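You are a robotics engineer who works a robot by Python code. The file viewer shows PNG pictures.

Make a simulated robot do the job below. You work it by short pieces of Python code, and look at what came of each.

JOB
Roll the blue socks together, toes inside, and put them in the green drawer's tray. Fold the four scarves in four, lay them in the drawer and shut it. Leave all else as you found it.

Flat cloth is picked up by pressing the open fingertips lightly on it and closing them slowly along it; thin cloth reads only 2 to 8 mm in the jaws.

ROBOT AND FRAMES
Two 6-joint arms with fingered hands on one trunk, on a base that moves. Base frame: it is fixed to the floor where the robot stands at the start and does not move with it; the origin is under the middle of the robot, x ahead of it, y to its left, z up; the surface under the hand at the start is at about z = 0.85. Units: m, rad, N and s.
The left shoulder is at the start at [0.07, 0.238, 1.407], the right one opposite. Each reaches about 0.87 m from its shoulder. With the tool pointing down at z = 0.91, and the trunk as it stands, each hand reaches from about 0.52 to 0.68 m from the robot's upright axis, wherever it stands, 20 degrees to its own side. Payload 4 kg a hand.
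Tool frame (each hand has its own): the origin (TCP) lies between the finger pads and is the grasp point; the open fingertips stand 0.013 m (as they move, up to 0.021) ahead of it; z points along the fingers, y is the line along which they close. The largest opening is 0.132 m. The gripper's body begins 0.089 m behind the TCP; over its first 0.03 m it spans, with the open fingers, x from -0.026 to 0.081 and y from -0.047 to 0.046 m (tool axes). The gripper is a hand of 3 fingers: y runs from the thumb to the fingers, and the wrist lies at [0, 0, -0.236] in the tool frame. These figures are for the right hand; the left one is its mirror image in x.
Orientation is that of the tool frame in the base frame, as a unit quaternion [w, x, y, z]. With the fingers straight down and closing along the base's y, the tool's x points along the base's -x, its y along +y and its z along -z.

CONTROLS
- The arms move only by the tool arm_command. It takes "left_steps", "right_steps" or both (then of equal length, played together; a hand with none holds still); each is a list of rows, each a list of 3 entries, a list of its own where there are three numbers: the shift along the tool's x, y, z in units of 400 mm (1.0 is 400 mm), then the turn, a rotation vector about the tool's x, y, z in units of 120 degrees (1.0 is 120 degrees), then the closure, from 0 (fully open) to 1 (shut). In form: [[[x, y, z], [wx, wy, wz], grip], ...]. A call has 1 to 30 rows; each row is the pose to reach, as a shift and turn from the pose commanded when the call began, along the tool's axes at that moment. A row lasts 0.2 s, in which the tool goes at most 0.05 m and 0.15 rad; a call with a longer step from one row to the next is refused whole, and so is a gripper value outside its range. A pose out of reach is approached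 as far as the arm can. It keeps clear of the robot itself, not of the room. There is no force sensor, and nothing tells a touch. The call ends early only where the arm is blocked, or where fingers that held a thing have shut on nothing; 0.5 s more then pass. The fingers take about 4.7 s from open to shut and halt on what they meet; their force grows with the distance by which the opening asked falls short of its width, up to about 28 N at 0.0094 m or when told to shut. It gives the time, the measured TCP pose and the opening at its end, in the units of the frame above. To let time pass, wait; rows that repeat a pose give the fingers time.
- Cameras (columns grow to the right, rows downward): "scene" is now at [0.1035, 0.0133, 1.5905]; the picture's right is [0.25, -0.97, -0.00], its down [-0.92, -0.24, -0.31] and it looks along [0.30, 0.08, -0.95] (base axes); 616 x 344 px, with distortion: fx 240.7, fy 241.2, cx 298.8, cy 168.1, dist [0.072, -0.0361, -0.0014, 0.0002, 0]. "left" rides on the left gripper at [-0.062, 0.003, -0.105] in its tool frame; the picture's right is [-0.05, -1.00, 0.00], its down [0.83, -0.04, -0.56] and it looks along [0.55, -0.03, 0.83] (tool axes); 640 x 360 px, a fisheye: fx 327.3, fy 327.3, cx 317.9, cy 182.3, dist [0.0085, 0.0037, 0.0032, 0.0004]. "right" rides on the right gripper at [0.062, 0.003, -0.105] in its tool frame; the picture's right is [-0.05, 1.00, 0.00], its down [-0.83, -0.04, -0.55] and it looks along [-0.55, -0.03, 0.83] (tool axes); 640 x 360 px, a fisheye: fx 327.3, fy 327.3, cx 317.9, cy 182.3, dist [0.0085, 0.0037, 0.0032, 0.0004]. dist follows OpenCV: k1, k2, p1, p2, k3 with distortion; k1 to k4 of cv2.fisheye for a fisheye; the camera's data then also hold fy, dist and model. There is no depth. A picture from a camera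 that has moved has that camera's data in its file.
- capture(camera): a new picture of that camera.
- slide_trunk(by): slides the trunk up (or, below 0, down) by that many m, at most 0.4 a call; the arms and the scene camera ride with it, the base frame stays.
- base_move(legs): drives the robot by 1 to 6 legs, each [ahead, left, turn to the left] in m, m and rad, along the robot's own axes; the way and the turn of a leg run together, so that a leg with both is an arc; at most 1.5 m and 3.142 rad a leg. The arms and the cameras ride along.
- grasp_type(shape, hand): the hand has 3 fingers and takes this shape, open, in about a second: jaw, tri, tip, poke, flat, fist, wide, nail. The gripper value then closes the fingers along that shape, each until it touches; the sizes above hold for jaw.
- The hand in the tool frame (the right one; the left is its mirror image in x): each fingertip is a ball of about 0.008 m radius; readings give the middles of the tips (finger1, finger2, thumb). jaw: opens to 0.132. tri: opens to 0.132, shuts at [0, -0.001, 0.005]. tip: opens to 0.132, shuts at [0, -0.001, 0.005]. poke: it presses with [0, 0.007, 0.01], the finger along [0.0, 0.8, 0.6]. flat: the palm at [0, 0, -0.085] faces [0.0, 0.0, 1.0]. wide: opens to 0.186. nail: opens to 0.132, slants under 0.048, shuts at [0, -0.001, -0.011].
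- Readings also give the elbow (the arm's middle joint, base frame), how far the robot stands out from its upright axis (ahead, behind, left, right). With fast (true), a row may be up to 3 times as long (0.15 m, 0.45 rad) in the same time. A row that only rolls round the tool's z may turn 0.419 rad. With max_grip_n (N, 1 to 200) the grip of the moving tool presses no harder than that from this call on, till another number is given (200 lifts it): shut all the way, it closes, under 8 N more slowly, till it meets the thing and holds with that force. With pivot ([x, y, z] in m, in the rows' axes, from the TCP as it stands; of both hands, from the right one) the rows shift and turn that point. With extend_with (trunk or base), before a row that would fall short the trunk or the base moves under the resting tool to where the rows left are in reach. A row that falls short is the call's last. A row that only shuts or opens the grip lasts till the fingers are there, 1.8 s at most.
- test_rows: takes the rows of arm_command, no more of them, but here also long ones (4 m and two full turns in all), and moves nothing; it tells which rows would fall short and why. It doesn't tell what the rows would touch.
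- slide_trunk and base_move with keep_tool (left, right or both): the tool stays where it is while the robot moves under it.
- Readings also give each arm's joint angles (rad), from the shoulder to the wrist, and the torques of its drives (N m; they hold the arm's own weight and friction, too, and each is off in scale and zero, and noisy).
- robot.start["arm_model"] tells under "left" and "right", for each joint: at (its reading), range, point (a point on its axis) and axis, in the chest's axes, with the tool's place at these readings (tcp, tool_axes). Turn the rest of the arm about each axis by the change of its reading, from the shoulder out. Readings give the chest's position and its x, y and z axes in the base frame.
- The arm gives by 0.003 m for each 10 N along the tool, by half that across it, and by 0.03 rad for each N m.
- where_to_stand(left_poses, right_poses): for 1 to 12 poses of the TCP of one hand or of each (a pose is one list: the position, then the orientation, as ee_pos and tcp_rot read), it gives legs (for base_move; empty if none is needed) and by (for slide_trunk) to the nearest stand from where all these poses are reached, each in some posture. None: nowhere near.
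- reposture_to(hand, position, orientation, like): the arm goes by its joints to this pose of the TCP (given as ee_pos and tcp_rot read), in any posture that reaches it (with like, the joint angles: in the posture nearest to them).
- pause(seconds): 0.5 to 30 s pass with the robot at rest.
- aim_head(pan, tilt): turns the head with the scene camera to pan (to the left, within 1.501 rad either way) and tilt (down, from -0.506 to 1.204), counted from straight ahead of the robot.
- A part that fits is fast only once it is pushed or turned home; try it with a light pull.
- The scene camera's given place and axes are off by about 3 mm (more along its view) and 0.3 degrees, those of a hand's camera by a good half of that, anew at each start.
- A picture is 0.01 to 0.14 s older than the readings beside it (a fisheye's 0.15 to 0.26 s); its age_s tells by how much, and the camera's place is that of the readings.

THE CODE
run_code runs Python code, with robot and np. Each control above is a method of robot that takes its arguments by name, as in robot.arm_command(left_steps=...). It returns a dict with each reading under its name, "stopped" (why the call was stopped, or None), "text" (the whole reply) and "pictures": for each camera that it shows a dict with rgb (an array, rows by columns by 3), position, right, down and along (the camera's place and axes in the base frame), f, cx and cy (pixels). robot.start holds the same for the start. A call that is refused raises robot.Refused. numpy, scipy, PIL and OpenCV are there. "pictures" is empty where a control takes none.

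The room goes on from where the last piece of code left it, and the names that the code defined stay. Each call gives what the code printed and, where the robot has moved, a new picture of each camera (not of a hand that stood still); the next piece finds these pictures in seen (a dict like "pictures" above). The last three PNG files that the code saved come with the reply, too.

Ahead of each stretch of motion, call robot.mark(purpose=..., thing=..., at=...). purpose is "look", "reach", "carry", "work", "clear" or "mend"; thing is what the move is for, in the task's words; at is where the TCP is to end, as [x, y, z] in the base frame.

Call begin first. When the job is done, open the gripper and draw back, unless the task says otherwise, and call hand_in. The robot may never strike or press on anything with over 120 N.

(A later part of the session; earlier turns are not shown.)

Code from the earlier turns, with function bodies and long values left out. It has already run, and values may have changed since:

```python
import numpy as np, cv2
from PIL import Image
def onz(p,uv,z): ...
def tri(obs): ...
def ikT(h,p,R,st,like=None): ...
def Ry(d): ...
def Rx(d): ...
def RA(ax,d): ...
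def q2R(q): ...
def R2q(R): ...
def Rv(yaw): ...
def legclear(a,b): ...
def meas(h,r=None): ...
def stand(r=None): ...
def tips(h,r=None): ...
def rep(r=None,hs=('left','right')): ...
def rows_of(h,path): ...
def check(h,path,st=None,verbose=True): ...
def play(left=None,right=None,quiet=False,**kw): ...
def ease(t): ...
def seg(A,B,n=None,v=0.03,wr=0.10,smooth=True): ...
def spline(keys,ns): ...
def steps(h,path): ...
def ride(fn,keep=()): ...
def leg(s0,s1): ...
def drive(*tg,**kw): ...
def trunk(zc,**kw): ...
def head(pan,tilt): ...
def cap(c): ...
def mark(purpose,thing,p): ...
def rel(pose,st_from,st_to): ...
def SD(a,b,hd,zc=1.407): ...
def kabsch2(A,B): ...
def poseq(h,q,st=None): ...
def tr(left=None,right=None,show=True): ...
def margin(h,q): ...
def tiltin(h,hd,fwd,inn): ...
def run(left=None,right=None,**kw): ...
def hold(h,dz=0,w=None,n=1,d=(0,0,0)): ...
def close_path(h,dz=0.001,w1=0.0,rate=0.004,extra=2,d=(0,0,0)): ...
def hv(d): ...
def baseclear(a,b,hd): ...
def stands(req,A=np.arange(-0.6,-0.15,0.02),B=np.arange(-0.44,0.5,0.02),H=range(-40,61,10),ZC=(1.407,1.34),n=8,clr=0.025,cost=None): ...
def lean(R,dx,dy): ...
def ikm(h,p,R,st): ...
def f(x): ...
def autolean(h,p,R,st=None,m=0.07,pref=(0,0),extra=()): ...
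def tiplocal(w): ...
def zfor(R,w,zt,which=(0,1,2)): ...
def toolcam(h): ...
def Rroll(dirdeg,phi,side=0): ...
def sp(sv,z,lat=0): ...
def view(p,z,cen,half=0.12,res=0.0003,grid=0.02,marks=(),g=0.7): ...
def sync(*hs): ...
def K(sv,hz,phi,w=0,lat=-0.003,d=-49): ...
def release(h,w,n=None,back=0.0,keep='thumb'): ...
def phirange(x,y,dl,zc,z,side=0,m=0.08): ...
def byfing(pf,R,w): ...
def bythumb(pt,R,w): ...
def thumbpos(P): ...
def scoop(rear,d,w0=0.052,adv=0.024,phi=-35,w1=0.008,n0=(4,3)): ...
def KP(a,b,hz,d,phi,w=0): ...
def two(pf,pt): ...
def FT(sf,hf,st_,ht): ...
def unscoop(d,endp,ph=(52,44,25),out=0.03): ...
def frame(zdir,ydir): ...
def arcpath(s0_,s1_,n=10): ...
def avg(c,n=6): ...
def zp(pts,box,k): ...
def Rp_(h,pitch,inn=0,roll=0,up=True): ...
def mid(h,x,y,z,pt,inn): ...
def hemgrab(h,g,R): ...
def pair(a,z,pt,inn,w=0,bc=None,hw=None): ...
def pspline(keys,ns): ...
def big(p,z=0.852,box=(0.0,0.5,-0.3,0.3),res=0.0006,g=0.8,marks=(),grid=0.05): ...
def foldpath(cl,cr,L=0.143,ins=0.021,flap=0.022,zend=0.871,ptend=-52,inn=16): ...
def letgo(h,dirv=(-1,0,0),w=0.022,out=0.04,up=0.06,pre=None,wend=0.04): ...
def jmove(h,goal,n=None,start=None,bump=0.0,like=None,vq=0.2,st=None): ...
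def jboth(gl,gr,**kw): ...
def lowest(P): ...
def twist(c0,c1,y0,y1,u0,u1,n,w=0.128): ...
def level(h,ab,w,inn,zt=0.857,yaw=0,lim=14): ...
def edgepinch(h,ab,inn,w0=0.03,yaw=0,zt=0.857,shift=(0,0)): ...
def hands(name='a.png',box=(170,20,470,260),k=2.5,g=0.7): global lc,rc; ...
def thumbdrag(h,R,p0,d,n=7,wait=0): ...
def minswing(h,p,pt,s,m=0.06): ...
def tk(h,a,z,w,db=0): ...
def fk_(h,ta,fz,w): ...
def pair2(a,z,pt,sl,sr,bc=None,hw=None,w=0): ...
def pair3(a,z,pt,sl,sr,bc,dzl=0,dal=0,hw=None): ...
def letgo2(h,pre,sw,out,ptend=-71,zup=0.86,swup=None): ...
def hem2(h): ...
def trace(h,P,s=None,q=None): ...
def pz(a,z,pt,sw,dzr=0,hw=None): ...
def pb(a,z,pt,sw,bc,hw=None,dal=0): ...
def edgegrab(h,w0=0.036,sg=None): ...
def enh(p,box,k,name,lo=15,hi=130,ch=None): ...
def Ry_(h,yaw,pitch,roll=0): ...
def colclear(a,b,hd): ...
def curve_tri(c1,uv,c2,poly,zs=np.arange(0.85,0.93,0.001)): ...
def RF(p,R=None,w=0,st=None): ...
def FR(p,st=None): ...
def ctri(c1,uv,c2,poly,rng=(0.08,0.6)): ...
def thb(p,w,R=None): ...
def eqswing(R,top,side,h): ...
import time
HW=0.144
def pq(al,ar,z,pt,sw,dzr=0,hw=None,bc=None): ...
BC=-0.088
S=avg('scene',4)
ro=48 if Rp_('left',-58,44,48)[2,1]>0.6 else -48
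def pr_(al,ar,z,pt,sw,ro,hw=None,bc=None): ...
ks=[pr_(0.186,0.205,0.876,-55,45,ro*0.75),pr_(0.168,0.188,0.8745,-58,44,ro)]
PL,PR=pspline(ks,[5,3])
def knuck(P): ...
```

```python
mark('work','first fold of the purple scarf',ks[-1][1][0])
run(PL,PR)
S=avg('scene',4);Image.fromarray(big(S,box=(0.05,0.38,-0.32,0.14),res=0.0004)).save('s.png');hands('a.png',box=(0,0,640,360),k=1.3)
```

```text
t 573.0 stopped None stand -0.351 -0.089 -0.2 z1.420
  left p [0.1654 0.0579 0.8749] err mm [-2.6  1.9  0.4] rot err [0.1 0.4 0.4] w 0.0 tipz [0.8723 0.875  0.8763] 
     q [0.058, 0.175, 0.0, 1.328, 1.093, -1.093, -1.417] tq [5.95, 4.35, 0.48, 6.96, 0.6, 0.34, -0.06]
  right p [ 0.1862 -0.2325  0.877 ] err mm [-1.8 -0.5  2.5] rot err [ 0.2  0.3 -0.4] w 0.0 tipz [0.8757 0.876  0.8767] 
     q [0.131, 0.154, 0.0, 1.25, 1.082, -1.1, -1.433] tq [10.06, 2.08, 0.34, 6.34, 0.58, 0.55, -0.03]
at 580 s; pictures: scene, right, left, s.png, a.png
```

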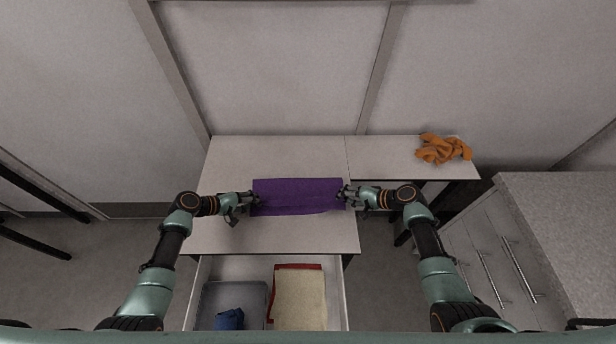

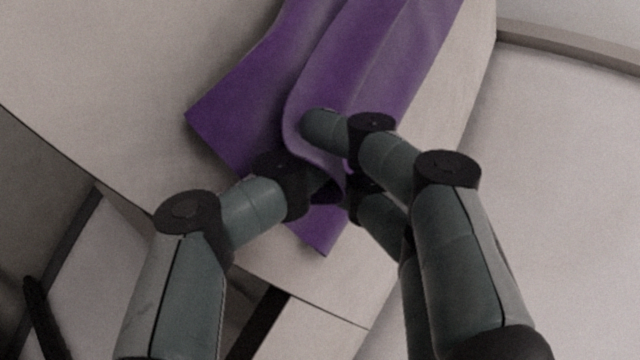

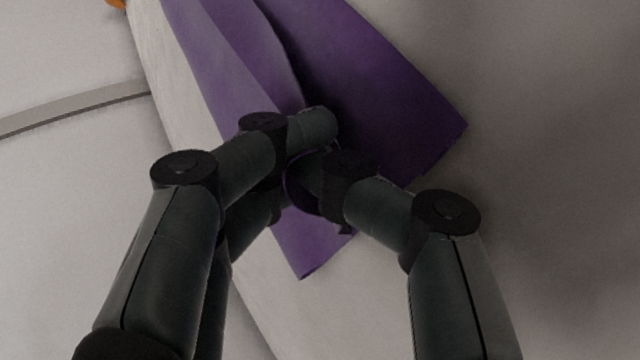

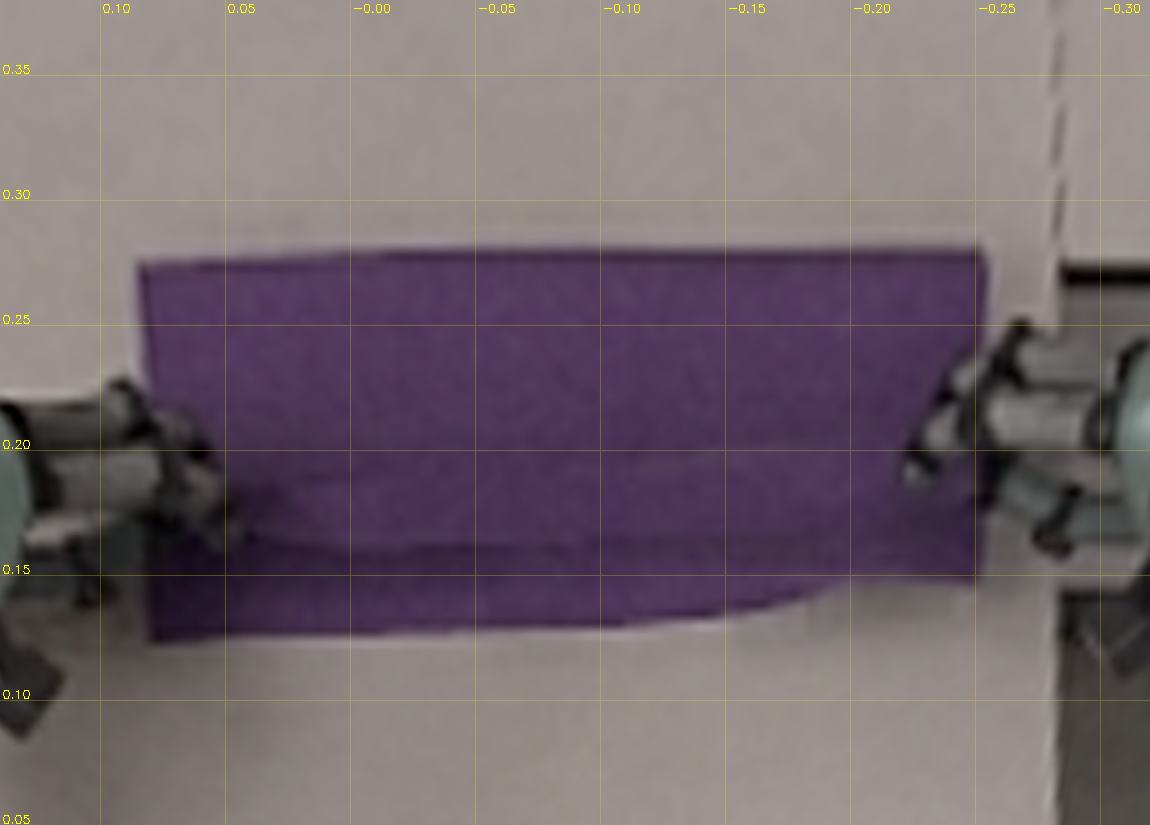

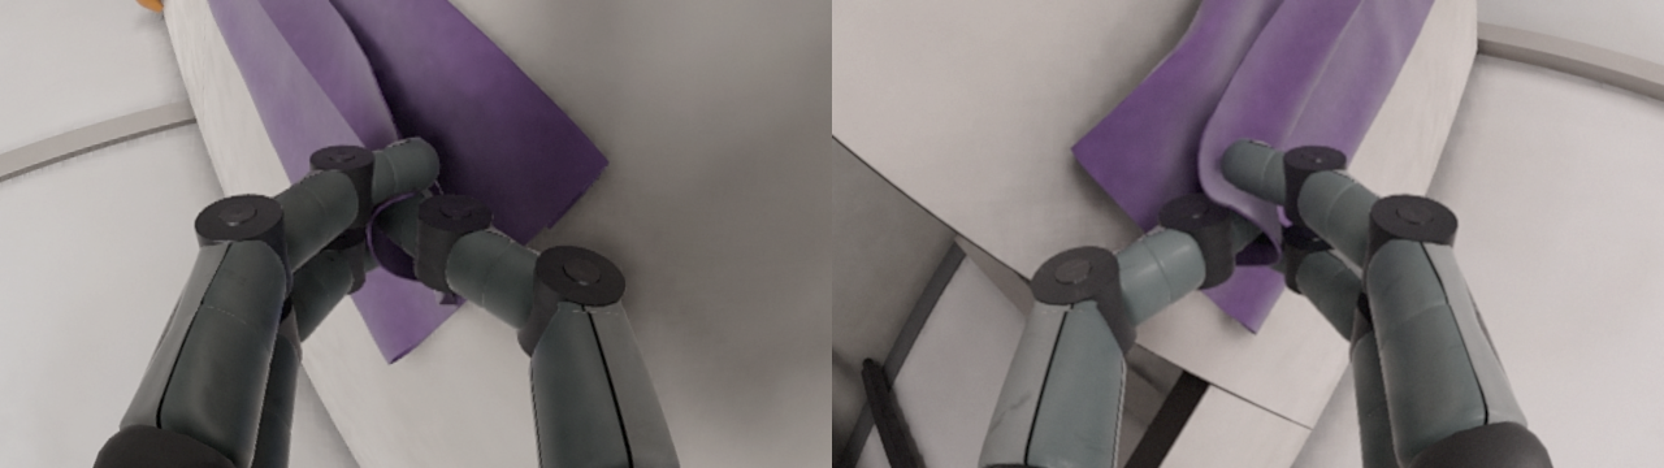

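```python
def pr2(al,ar,zl,zr,pt,sw,ro): 
    L,R=pr_(al,ar,zl,pt,sw,ro);return L,(R[0]+[0,0,zr-zl],R[1],0)
mark('mend','first fold of the purple scarf',(0.215,-0.232,0.877))
ks=[pr2(0.235,0.245,0.94,0.935,-52,44,48),pr2(0.322,0.326,0.952,0.946,-48,43,48),
    pr2(0.285,0.300,0.950,0.940,-48,44,48),pr2(0.242,0.263,0.915,0.905,-51,44,48),pr2(0.204,0.230,0.886,0.881,-55,44,48),pr2(0.188,0.215,0.878,0.876,-57,44,48)]
PL,PR=pspline(ks,[4,5,4,3,3,2]);trace('left',PL);trace('right',PR);print(lowest(PL),lowest(PR));run(PL,PR)
S=avg('scene',4);Image.fromarray(big(S,box=(0.05,0.38,-0.32,0.14),res=0.0004)).save('s.png');hands('a.png',box=(0,0,640,360),k=1.3)
```

```text
left 0.68/1 0.68/1 0.68/1 0.67/1 0.66/1 0.65/1 0.67/1 0.64/3 0.61/3 0.63/3 0.68/1 0.67/1 0.66/1 0.64/1 0.65/1 0.65/1 0.65/1 0.65/1 0.65/1 0.66/1 0.66/1
right 0.64/1 0.65/1 0.64/1 0.64/1 0.62/1 0.64/1 0.66/1 0.58/3 0.54/3 0.55/3 0.59/3 0.63/3 0.66/1 0.64/1 0.63/1 0.61/1 0.60/1 0.61/1 0.61/1 0.61/1 0.61/1
0.861 0.859
t 585.4 stopped None stand -0.350 -0.089 -0.2 z1.420
  left p [0.1861 0.058  0.8786] err mm [-1.9  2.   0.6] rot err [0.3 0.1 0.3] w 0.0 tipz [0.8758 0.8785 0.88  ] 
     q [0.115, 0.168, 0.0, 1.271, 1.096, -1.086, -1.449] tq [6.21, 3.59, 0.63, 6.73, 0.38, 0.15, 0.07]
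  right p [ 0.2141 -0.2328  0.8778] err mm [-0.9 -0.8  1.8] rot err [ 0.2 -0.  -0.6] w 0.0 tipz [0.8773 0.8764 0.8776] 
     q [0.218, 0.143, 0.0, 1.134, 1.093, -1.08, -1.485] tq [11.13, 2.99, 0.19, 5.99, 0.52, 0.25, -0.01]
at 585 s; pictures: scene, right, left, s.png, a.png
```

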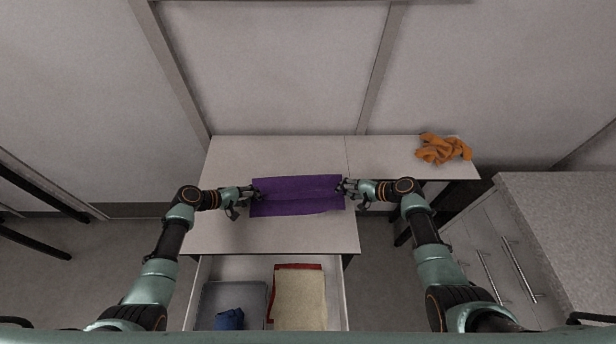

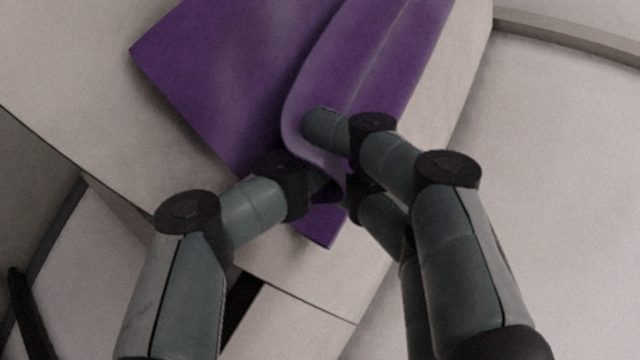

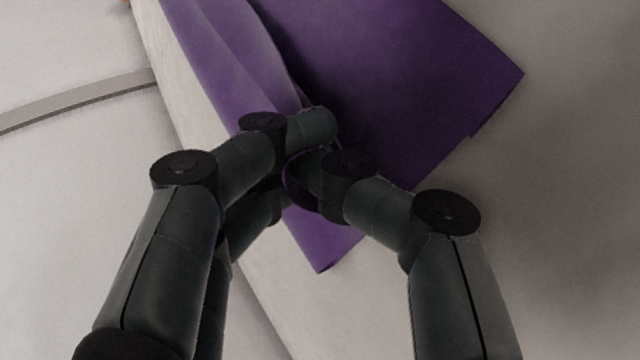

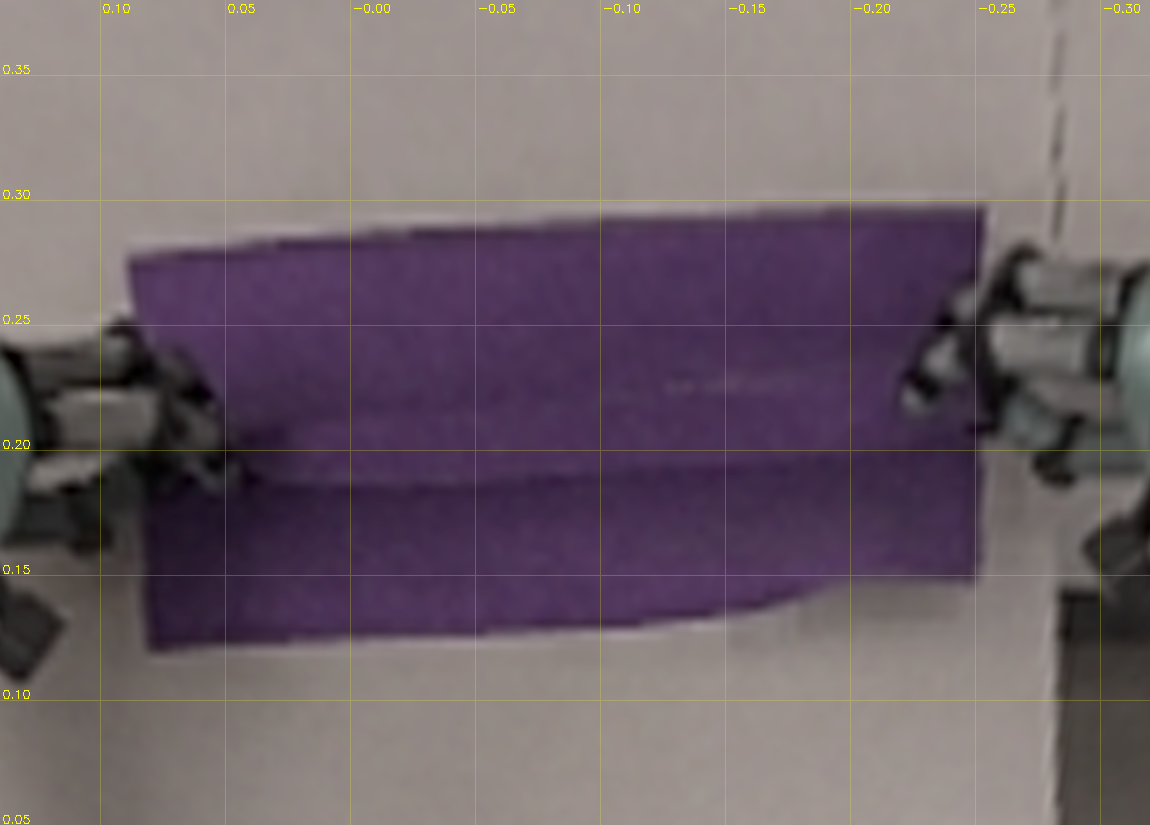

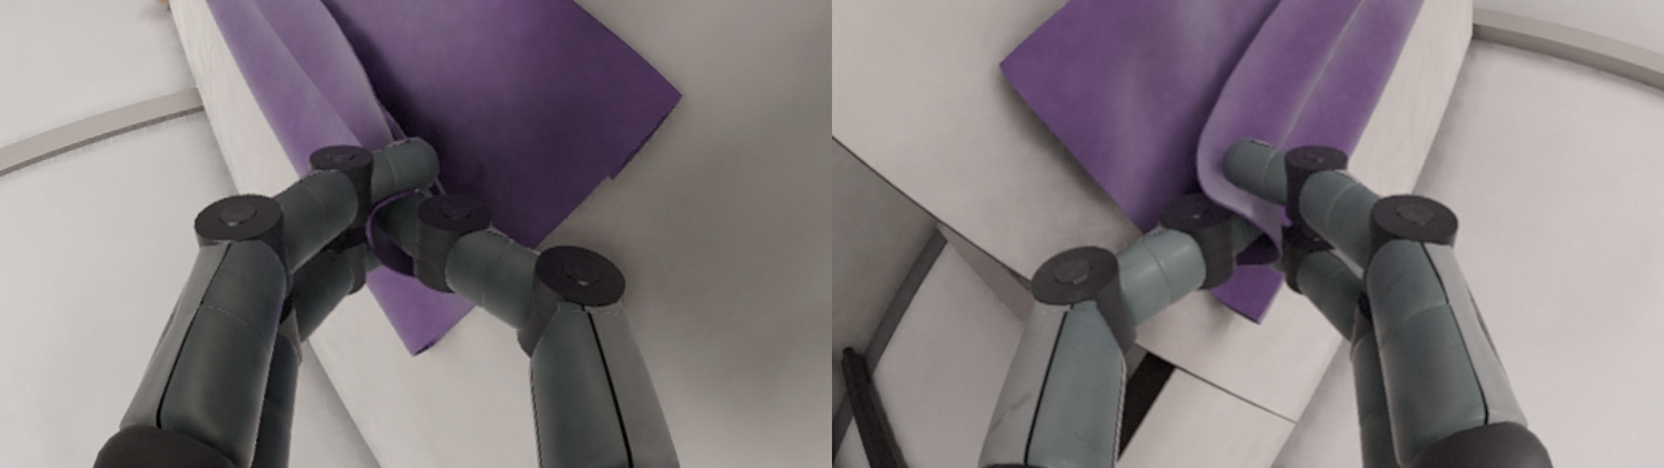

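```python
lc=avg('left',10);rc=avg('right',10)
enh(lc,(400,20,560,200),6,'l.png',10,110);enh(rc,(110,0,290,190),6,'r.png',10,150)
print(np.round(onz(lc,[(523,74),(470,138)],0.852),3))
```

```text
[[0.119 0.082 0.852]
 [0.146 0.084 0.852]]
at 585 s; pictures: l.png, r.png
```

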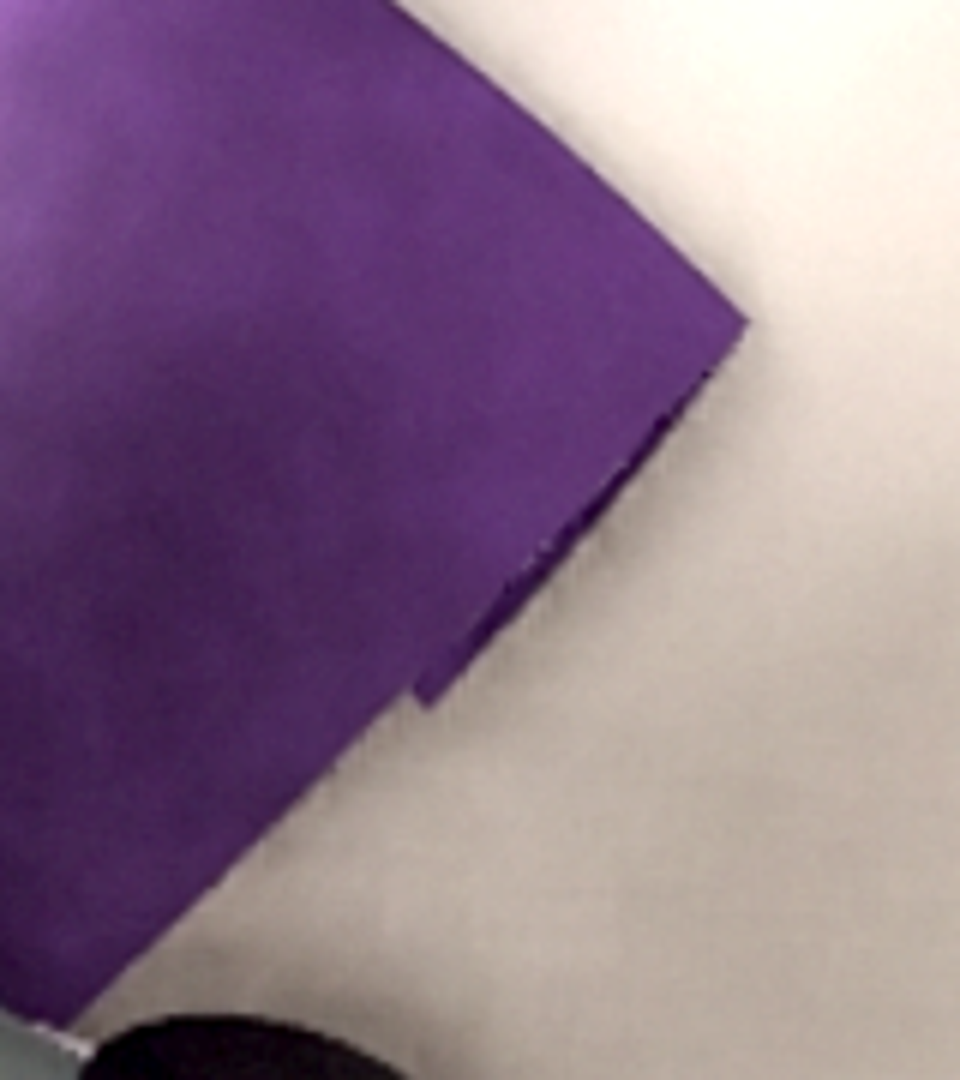

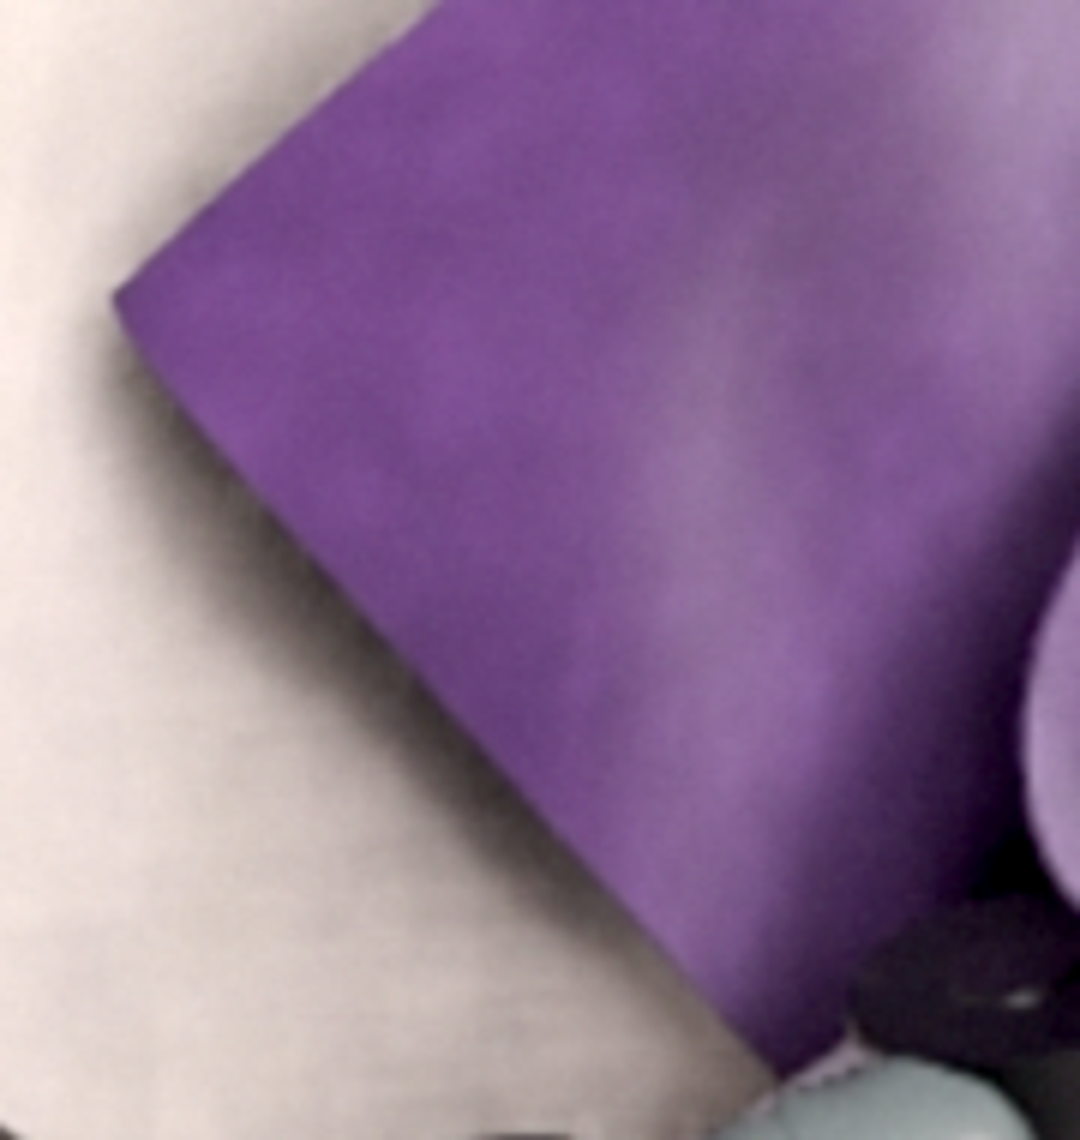

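```python
mark('mend','tucked hem of the purple scarf',(0.352,-0.232,0.958))
ks=[pr2(0.245,0.255,0.965,0.955,-50,44,48),pr2(0.315,0.315,1.003,0.992,-46,42,46),pr2(0.352,0.352,0.968,0.957,-46,39,44)]
PL,PR=pspline(ks,[4,5,4]);trace('left',PL);trace('right',PR);print(lowest(PL),lowest(PR));run(PL,PR)
S=avg('scene',4);Image.fromarray(big(S,box=(0.05,0.48,-0.32,0.14),res=0.0005)).save('s.png');hands('a.png',box=(0,0,640,360),k=1.3)
```

```text
left 0.67/1 0.68/1 0.69/1 0.69/1 0.68/1 0.67/1 0.66/1 0.67/1 0.68/1 0.68/1 0.68/1 0.68/1 0.59/3
right 0.63/1 0.64/1 0.64/1 0.65/1 0.64/1 0.63/1 0.64/1 0.65/1 0.65/1 0.65/1 0.66/1 0.64/3 0.53/3
0.888 0.884
t 588.5 stopped None stand -0.348 -0.089 -0.2 z1.420
  left p [0.3513 0.0579 0.9674] err mm [-0.7  1.9 -0.6] rot err [ 0.4  0.4 -0. ] w 0.0 tipz [0.9635 0.9693 0.9689] 
     q [0.539, 0.112, 0.0, 0.935, 1.002, -0.993, -1.445] tq [11.03, 3.18, 0.57, 7.6, 0.32, 0.68, 0.01]
  right p [ 0.3522 -0.2327  0.9578] err mm [ 0.2 -0.7  0.8] rot err [ 0.3  0.1 -0.4] w 0.0 tipz [0.9559 0.9583 0.9577] 
     q [0.553, 0.098, 0.0, 0.878, 1.028, -0.96, -1.491] tq [14.43, 2.0, 0.11, 6.79, 0.34, 0.53, 0.02]
at 589 s; pictures: scene, right, left, s.png, a.png
```

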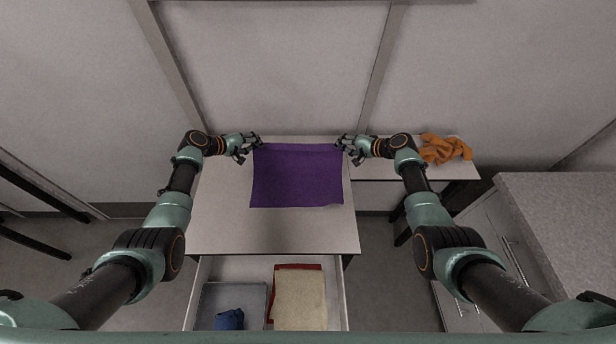

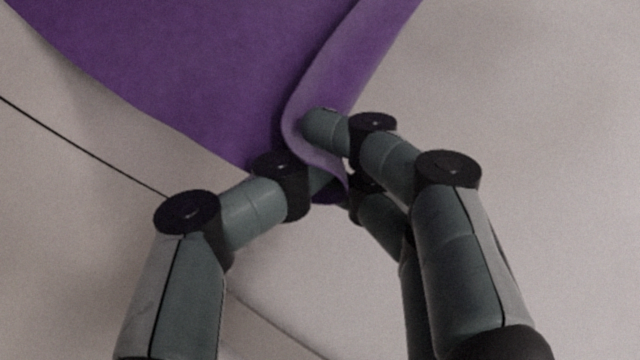

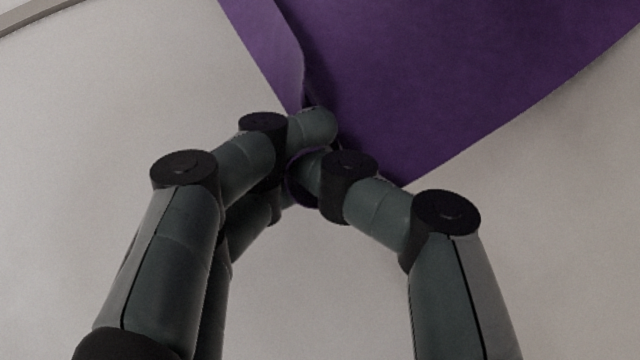

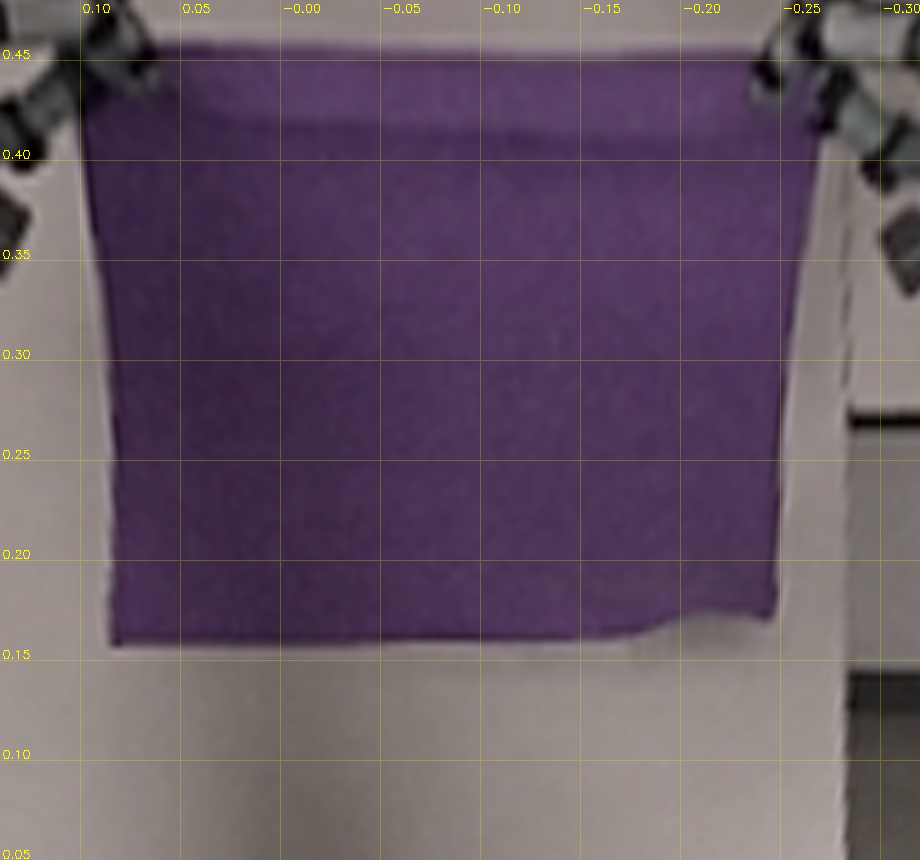

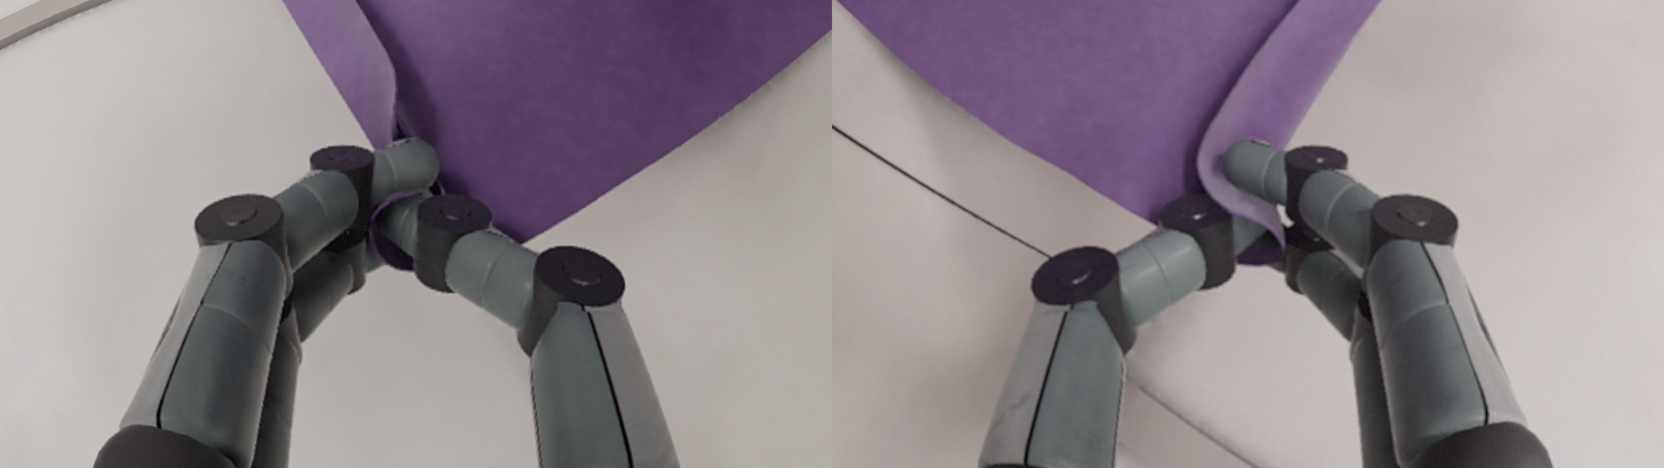

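```python
ks=[pr2(0.265,0.265,1.055,1.044,-42,46,40),pr2(0.165,0.165,1.145,1.133,-36,52,30),pr2(0.125,0.125,1.175,1.162,-34,54,26)]
PL,PR=pspline(ks,[5,5,4]);trace('left',PL);trace('right',PR);run(PL,PR)
time.sleep(1.5)
S=avg('scene',4);enh(S,(200,100,400,250),5,'s.png',10,170);hands('a.png',box=(0,0,640,360),k=1.3)
```

```text
left 0.67/1 0.67/1 0.68/1 0.72/1 0.78/1 0.84/5 0.74/3 0.64/3 0.55/3 0.49/3 0.43/3 0.39/3 0.35/3 0.33/3
right 0.65/1 0.65/1 0.65/1 0.68/1 0.74/1 0.81/1 0.77/3 0.67/3 0.58/3 0.51/3 0.46/3 0.41/3 0.38/3 0.36/3
t 592.3 stopped None stand -0.351 -0.089 -0.2 z1.420
  left p [0.1241 0.0561 1.1755] err mm [-0.9  0.1  0.5] rot err [0.3 0.2 0.2] w 0.0 tipz [1.1752 1.1769 1.1775] 
     q [-0.124, 0.656, 0.0, 2.192, 1.464, -0.939, -0.707] tq [4.29, 6.57, 0.38, 5.66, 0.73, 0.64, -0.01]
  right p [ 0.125  -0.2328  1.1645] err mm [ 0.  -0.8  2.5] rot err [ 0.2  0.1 -0.2] w 0.0 tipz [1.1666 1.1667 1.1682] 
     q [-0.126, 0.602, 0.0, 2.161, 1.461, -0.963, -0.759] tq [6.02, 4.9, 0.19, 5.86, 0.38, 0.83, 0.07]
at 595 s; pictures: scene, right, left, s.png, a.png
```

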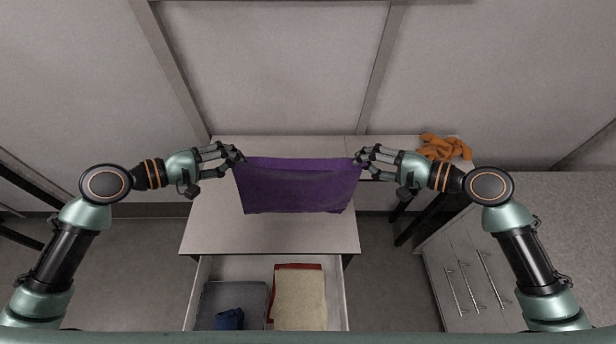

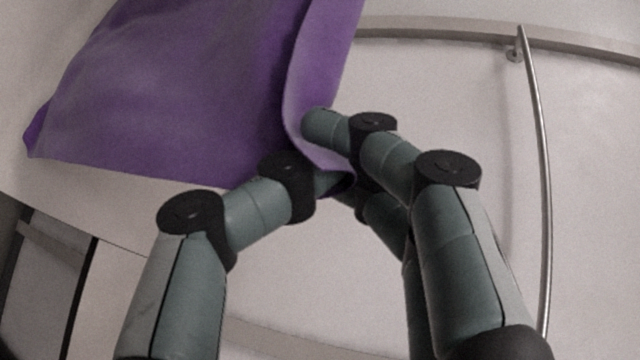

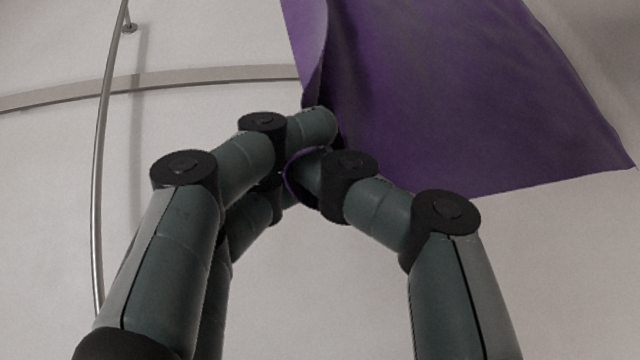

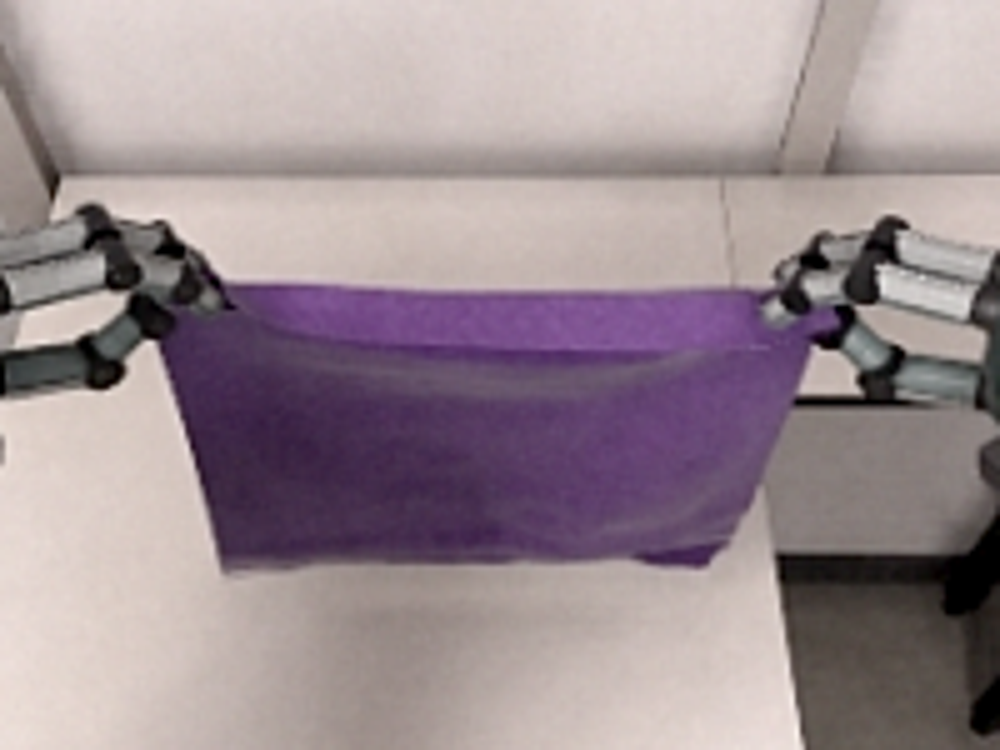

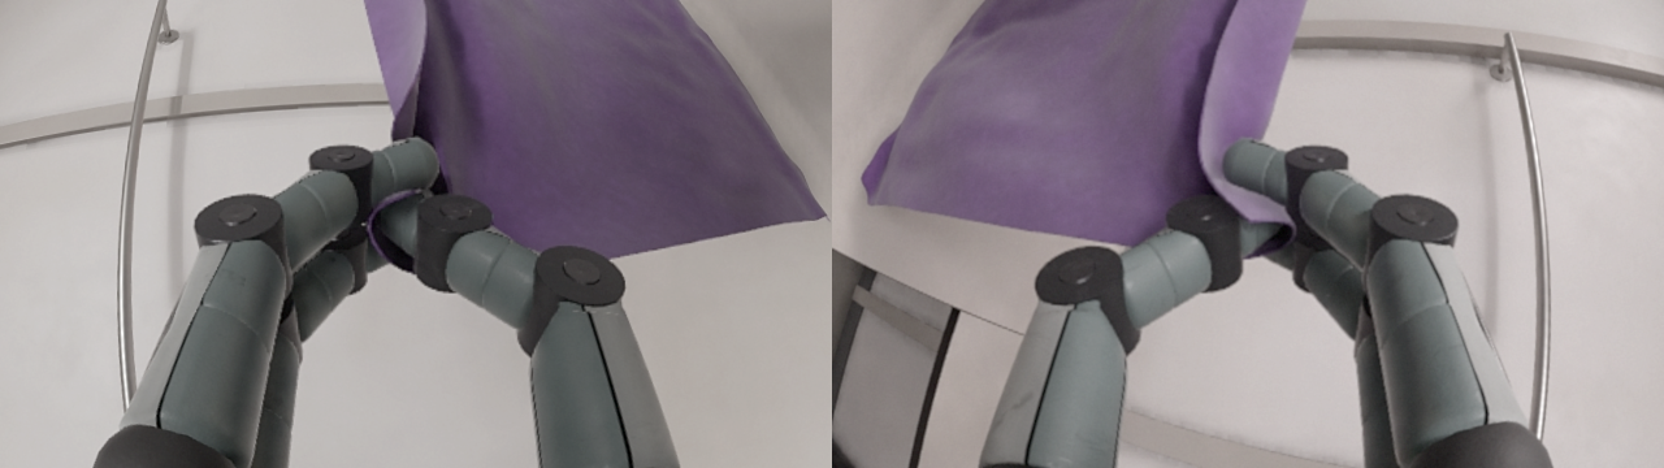

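```python
st=stand()
for sw in (60,68,75):
  for ro in (0,25):
    print(sw,ro,['%.2f/%d'%ikT('left',*pr_(a,a,z,pt,sw,ro)[0][:2],st)[1:] for a,z,pt in [(-0.035,1.175,-30),(-0.035,1.13,-30),(-0.035,1.175,-15),(-0.035,1.13,-15),(-0.035,1.175,0)]])
for c,uvS,uvH in ((lc,(222,575),(635,166)),(rc,(707,567),(23,138))):
    X,e=tri([(S,zp([uvS],(200,100),5)[0]),(c,uvH)]);print(np.round(X,4),e)
```

```text
60 0 ['-9.00/-1', '0.14/3', '-9.00/-1', '0.17/4', '-0.00/4']
60 25 ['-9.00/-1', '0.14/3', '-9.00/-1', '0.17/4', '-0.04/6']
68 0 ['-9.00/-1', '0.25/3', '-9.00/-1', '0.29/3', '-0.01/0']
68 25 ['-9.00/-1', '0.25/3', '-9.00/-1', '0.29/3', '-0.01/0']
75 0 ['-0.07/4', '0.35/3', '0.12/0', '0.37/3', '0.15/4']
75 25 ['-0.07/4', '0.35/3', '-0.00/4', '0.37/3', '0.15/4']
[0.1132 0.0884 0.8886] [array([ 0.3, -0.4]), array([1.7, 0.1])]
[ 0.1207 -0.2299  0.8829] [array([-0.2, -0.5]), array([-1.8, -0.2])]
at 595 s; pictures: none, as the robot has not moved
```

```python
ks=[pr2(0.04,0.04,1.155,1.148,-26,66,15),pr2(-0.032,-0.032,1.140,1.133,-22,72,10),pr2(-0.038,-0.038,1.118,1.110,-22,72,10)]
PL,PR=pspline(ks,[6,6,3]);trace('left',PL);trace('right',PR);run(PL,PR)
time.sleep(0.8)
S=avg('scene',4);enh(S,(190,170,410,320),5,'s.png',10,170);hands('a.png',box=(0,0,640,360),k=1.3)
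```

```text
left 0.33/3 0.32/3 0.32/3 0.32/3 0.32/3 0.33/3 0.32/3 0.30/3 0.29/3 0.28/3 0.28/3 0.30/3 0.31/3 0.32/3 0.35/3
right 0.36/3 0.35/3 0.34/3 0.34/3 0.34/3 0.35/3 0.33/3 0.32/3 0.31/3 0.30/3 0.30/3 0.32/3 0.33/3 0.35/3 0.37/3
t 598.4 stopped None stand -0.352 -0.089 -0.2 z1.420
  left p [-0.0396  0.0555  1.1191] err mm [-1.6 -0.5  1.1] rot err [0.2 0.  0.2] w 0.0 tipz [1.1215 1.1202 1.1214] 
     q [-0.702, 0.932, 0.0, 2.18, 2.37, -0.775, -1.648] tq [0.45, 6.69, 0.65, 5.62, 0.72, -0.35, 0.07]
  right p [-0.0381 -0.2323  1.1131] err mm [-0.1 -0.3  3.1] rot err [ 0.3 -0.  -0.3] w 0.0 tipz [1.1165 1.1145 1.1171] 
     q [-0.668, 0.855, 0.0, 2.155, 2.29, -0.829, -1.593] tq [1.12, 5.87, 0.16, 5.89, 0.76, -0.43, 0.06]
at 604 s; pictures: scene, right, left, s.png, a.png
```

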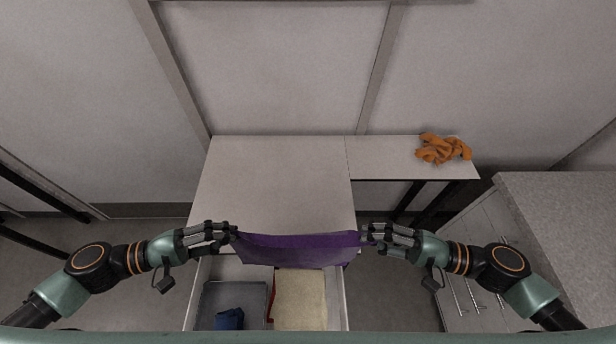

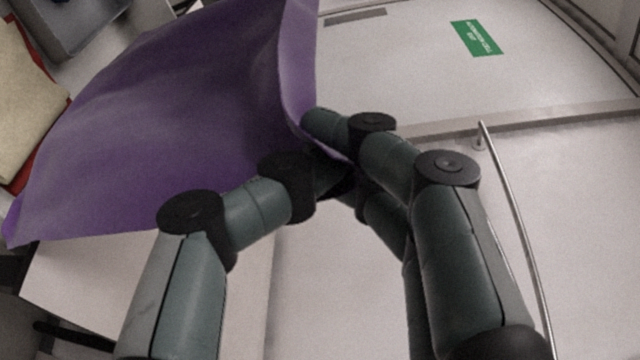

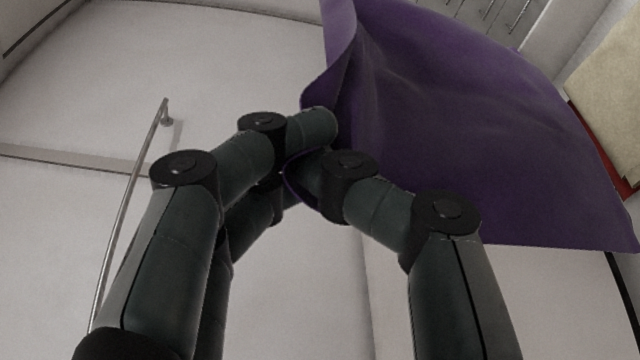

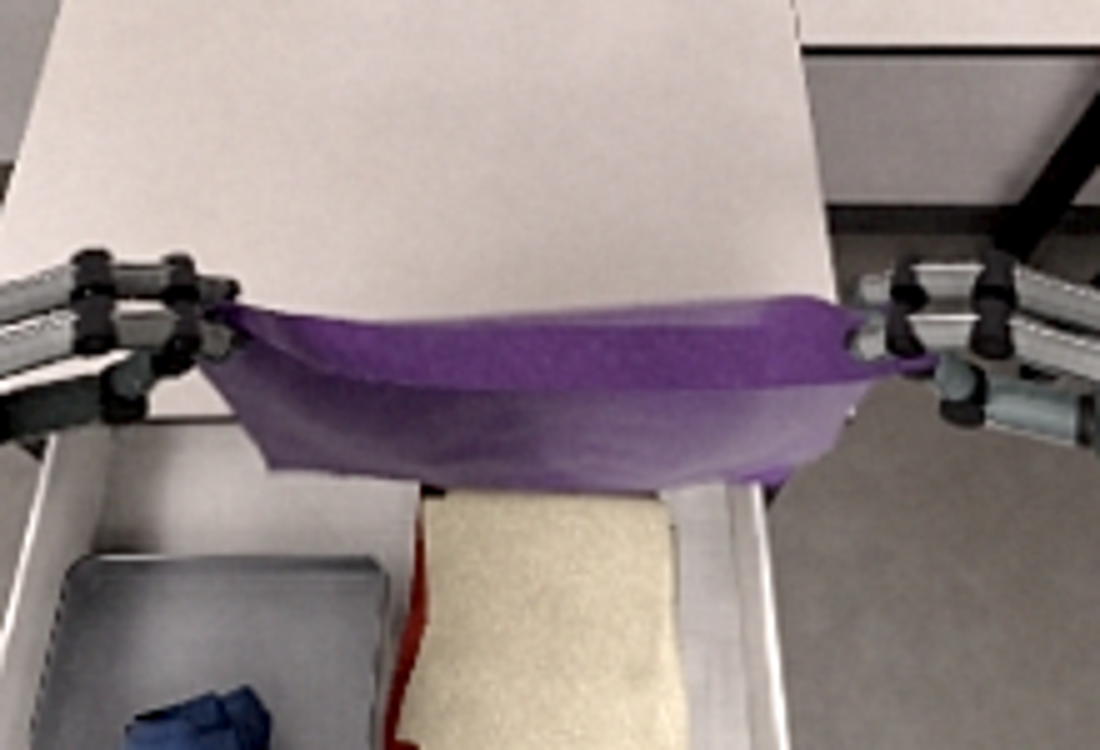

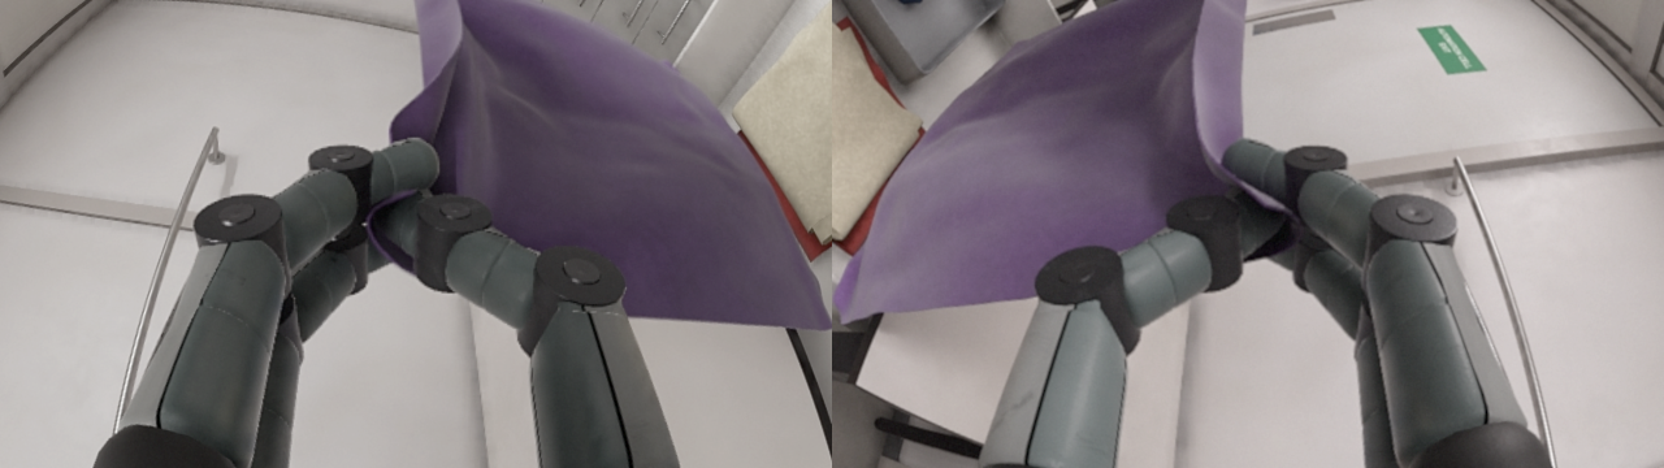

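```python
mark('work','first fold of the purple scarf',(0.33,-0.232,0.958))
ks=[pr2(0.055,0.055,1.112,1.104,-26,66,12),pr2(0.20,0.20,1.055,1.046,-34,54,18),pr2(0.33,0.33,0.968,0.958,-42,45,24)]
PL,PR=pspline(ks,[6,7,7]);trace('left',PL);trace('right',PR);run(PL,PR)
S=avg('scene',4);Image.fromarray(big(S,box=(0.0,0.48,-0.32,0.14),res=0.0005)).save('s.png');hands('a.png',box=(0,0,640,360),k=1.3)
```

```text
left 0.36/3 0.38/3 0.40/3 0.42/3 0.45/3 0.48/3 0.51/3 0.55/3 0.60/3 0.66/3 0.73/3 0.80/3 0.86/3 0.90/1 0.84/1 0.79/1 0.74/1 0.71/1 0.71/1 0.60/3
right 0.38/3 0.40/3 0.42/3 0.44/3 0.47/3 0.50/3 0.53/3 0.57/3 0.62/3 0.68/3 0.75/3 0.82/3 0.89/3 0.85/1 0.80/1 0.75/1 0.70/1 0.69/1 0.69/1 0.54/3
t 608.9 stopped None stand -0.349 -0.089 -0.2 z1.420
  left p [0.329  0.058  0.9676] err mm [-1.   2.  -0.4] rot err [0.4 0.  0. ] w 0.0 tipz [0.9675 0.9656 0.9704] 
     q [0.478, 0.147, 0.0, 0.96, 1.196, -1.016, -1.265] tq [10.0, 3.94, 0.53, 7.62, 0.49, 0.61, 0.0]
  right p [ 0.3293 -0.2325  0.9593] err mm [-0.7 -0.5  1.3] rot err [ 0.1  0.1 -0.1] w 0.0 tipz [0.9616 0.9601 0.9626] 
     q [0.496, 0.133, 0.0, 0.904, 1.211, -1.004, -1.306] tq [13.82, 2.96, 0.09, 6.6, 0.46, 0.57, 0.0]
at 614 s; pictures: scene, right, left, s.png, a.png
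```

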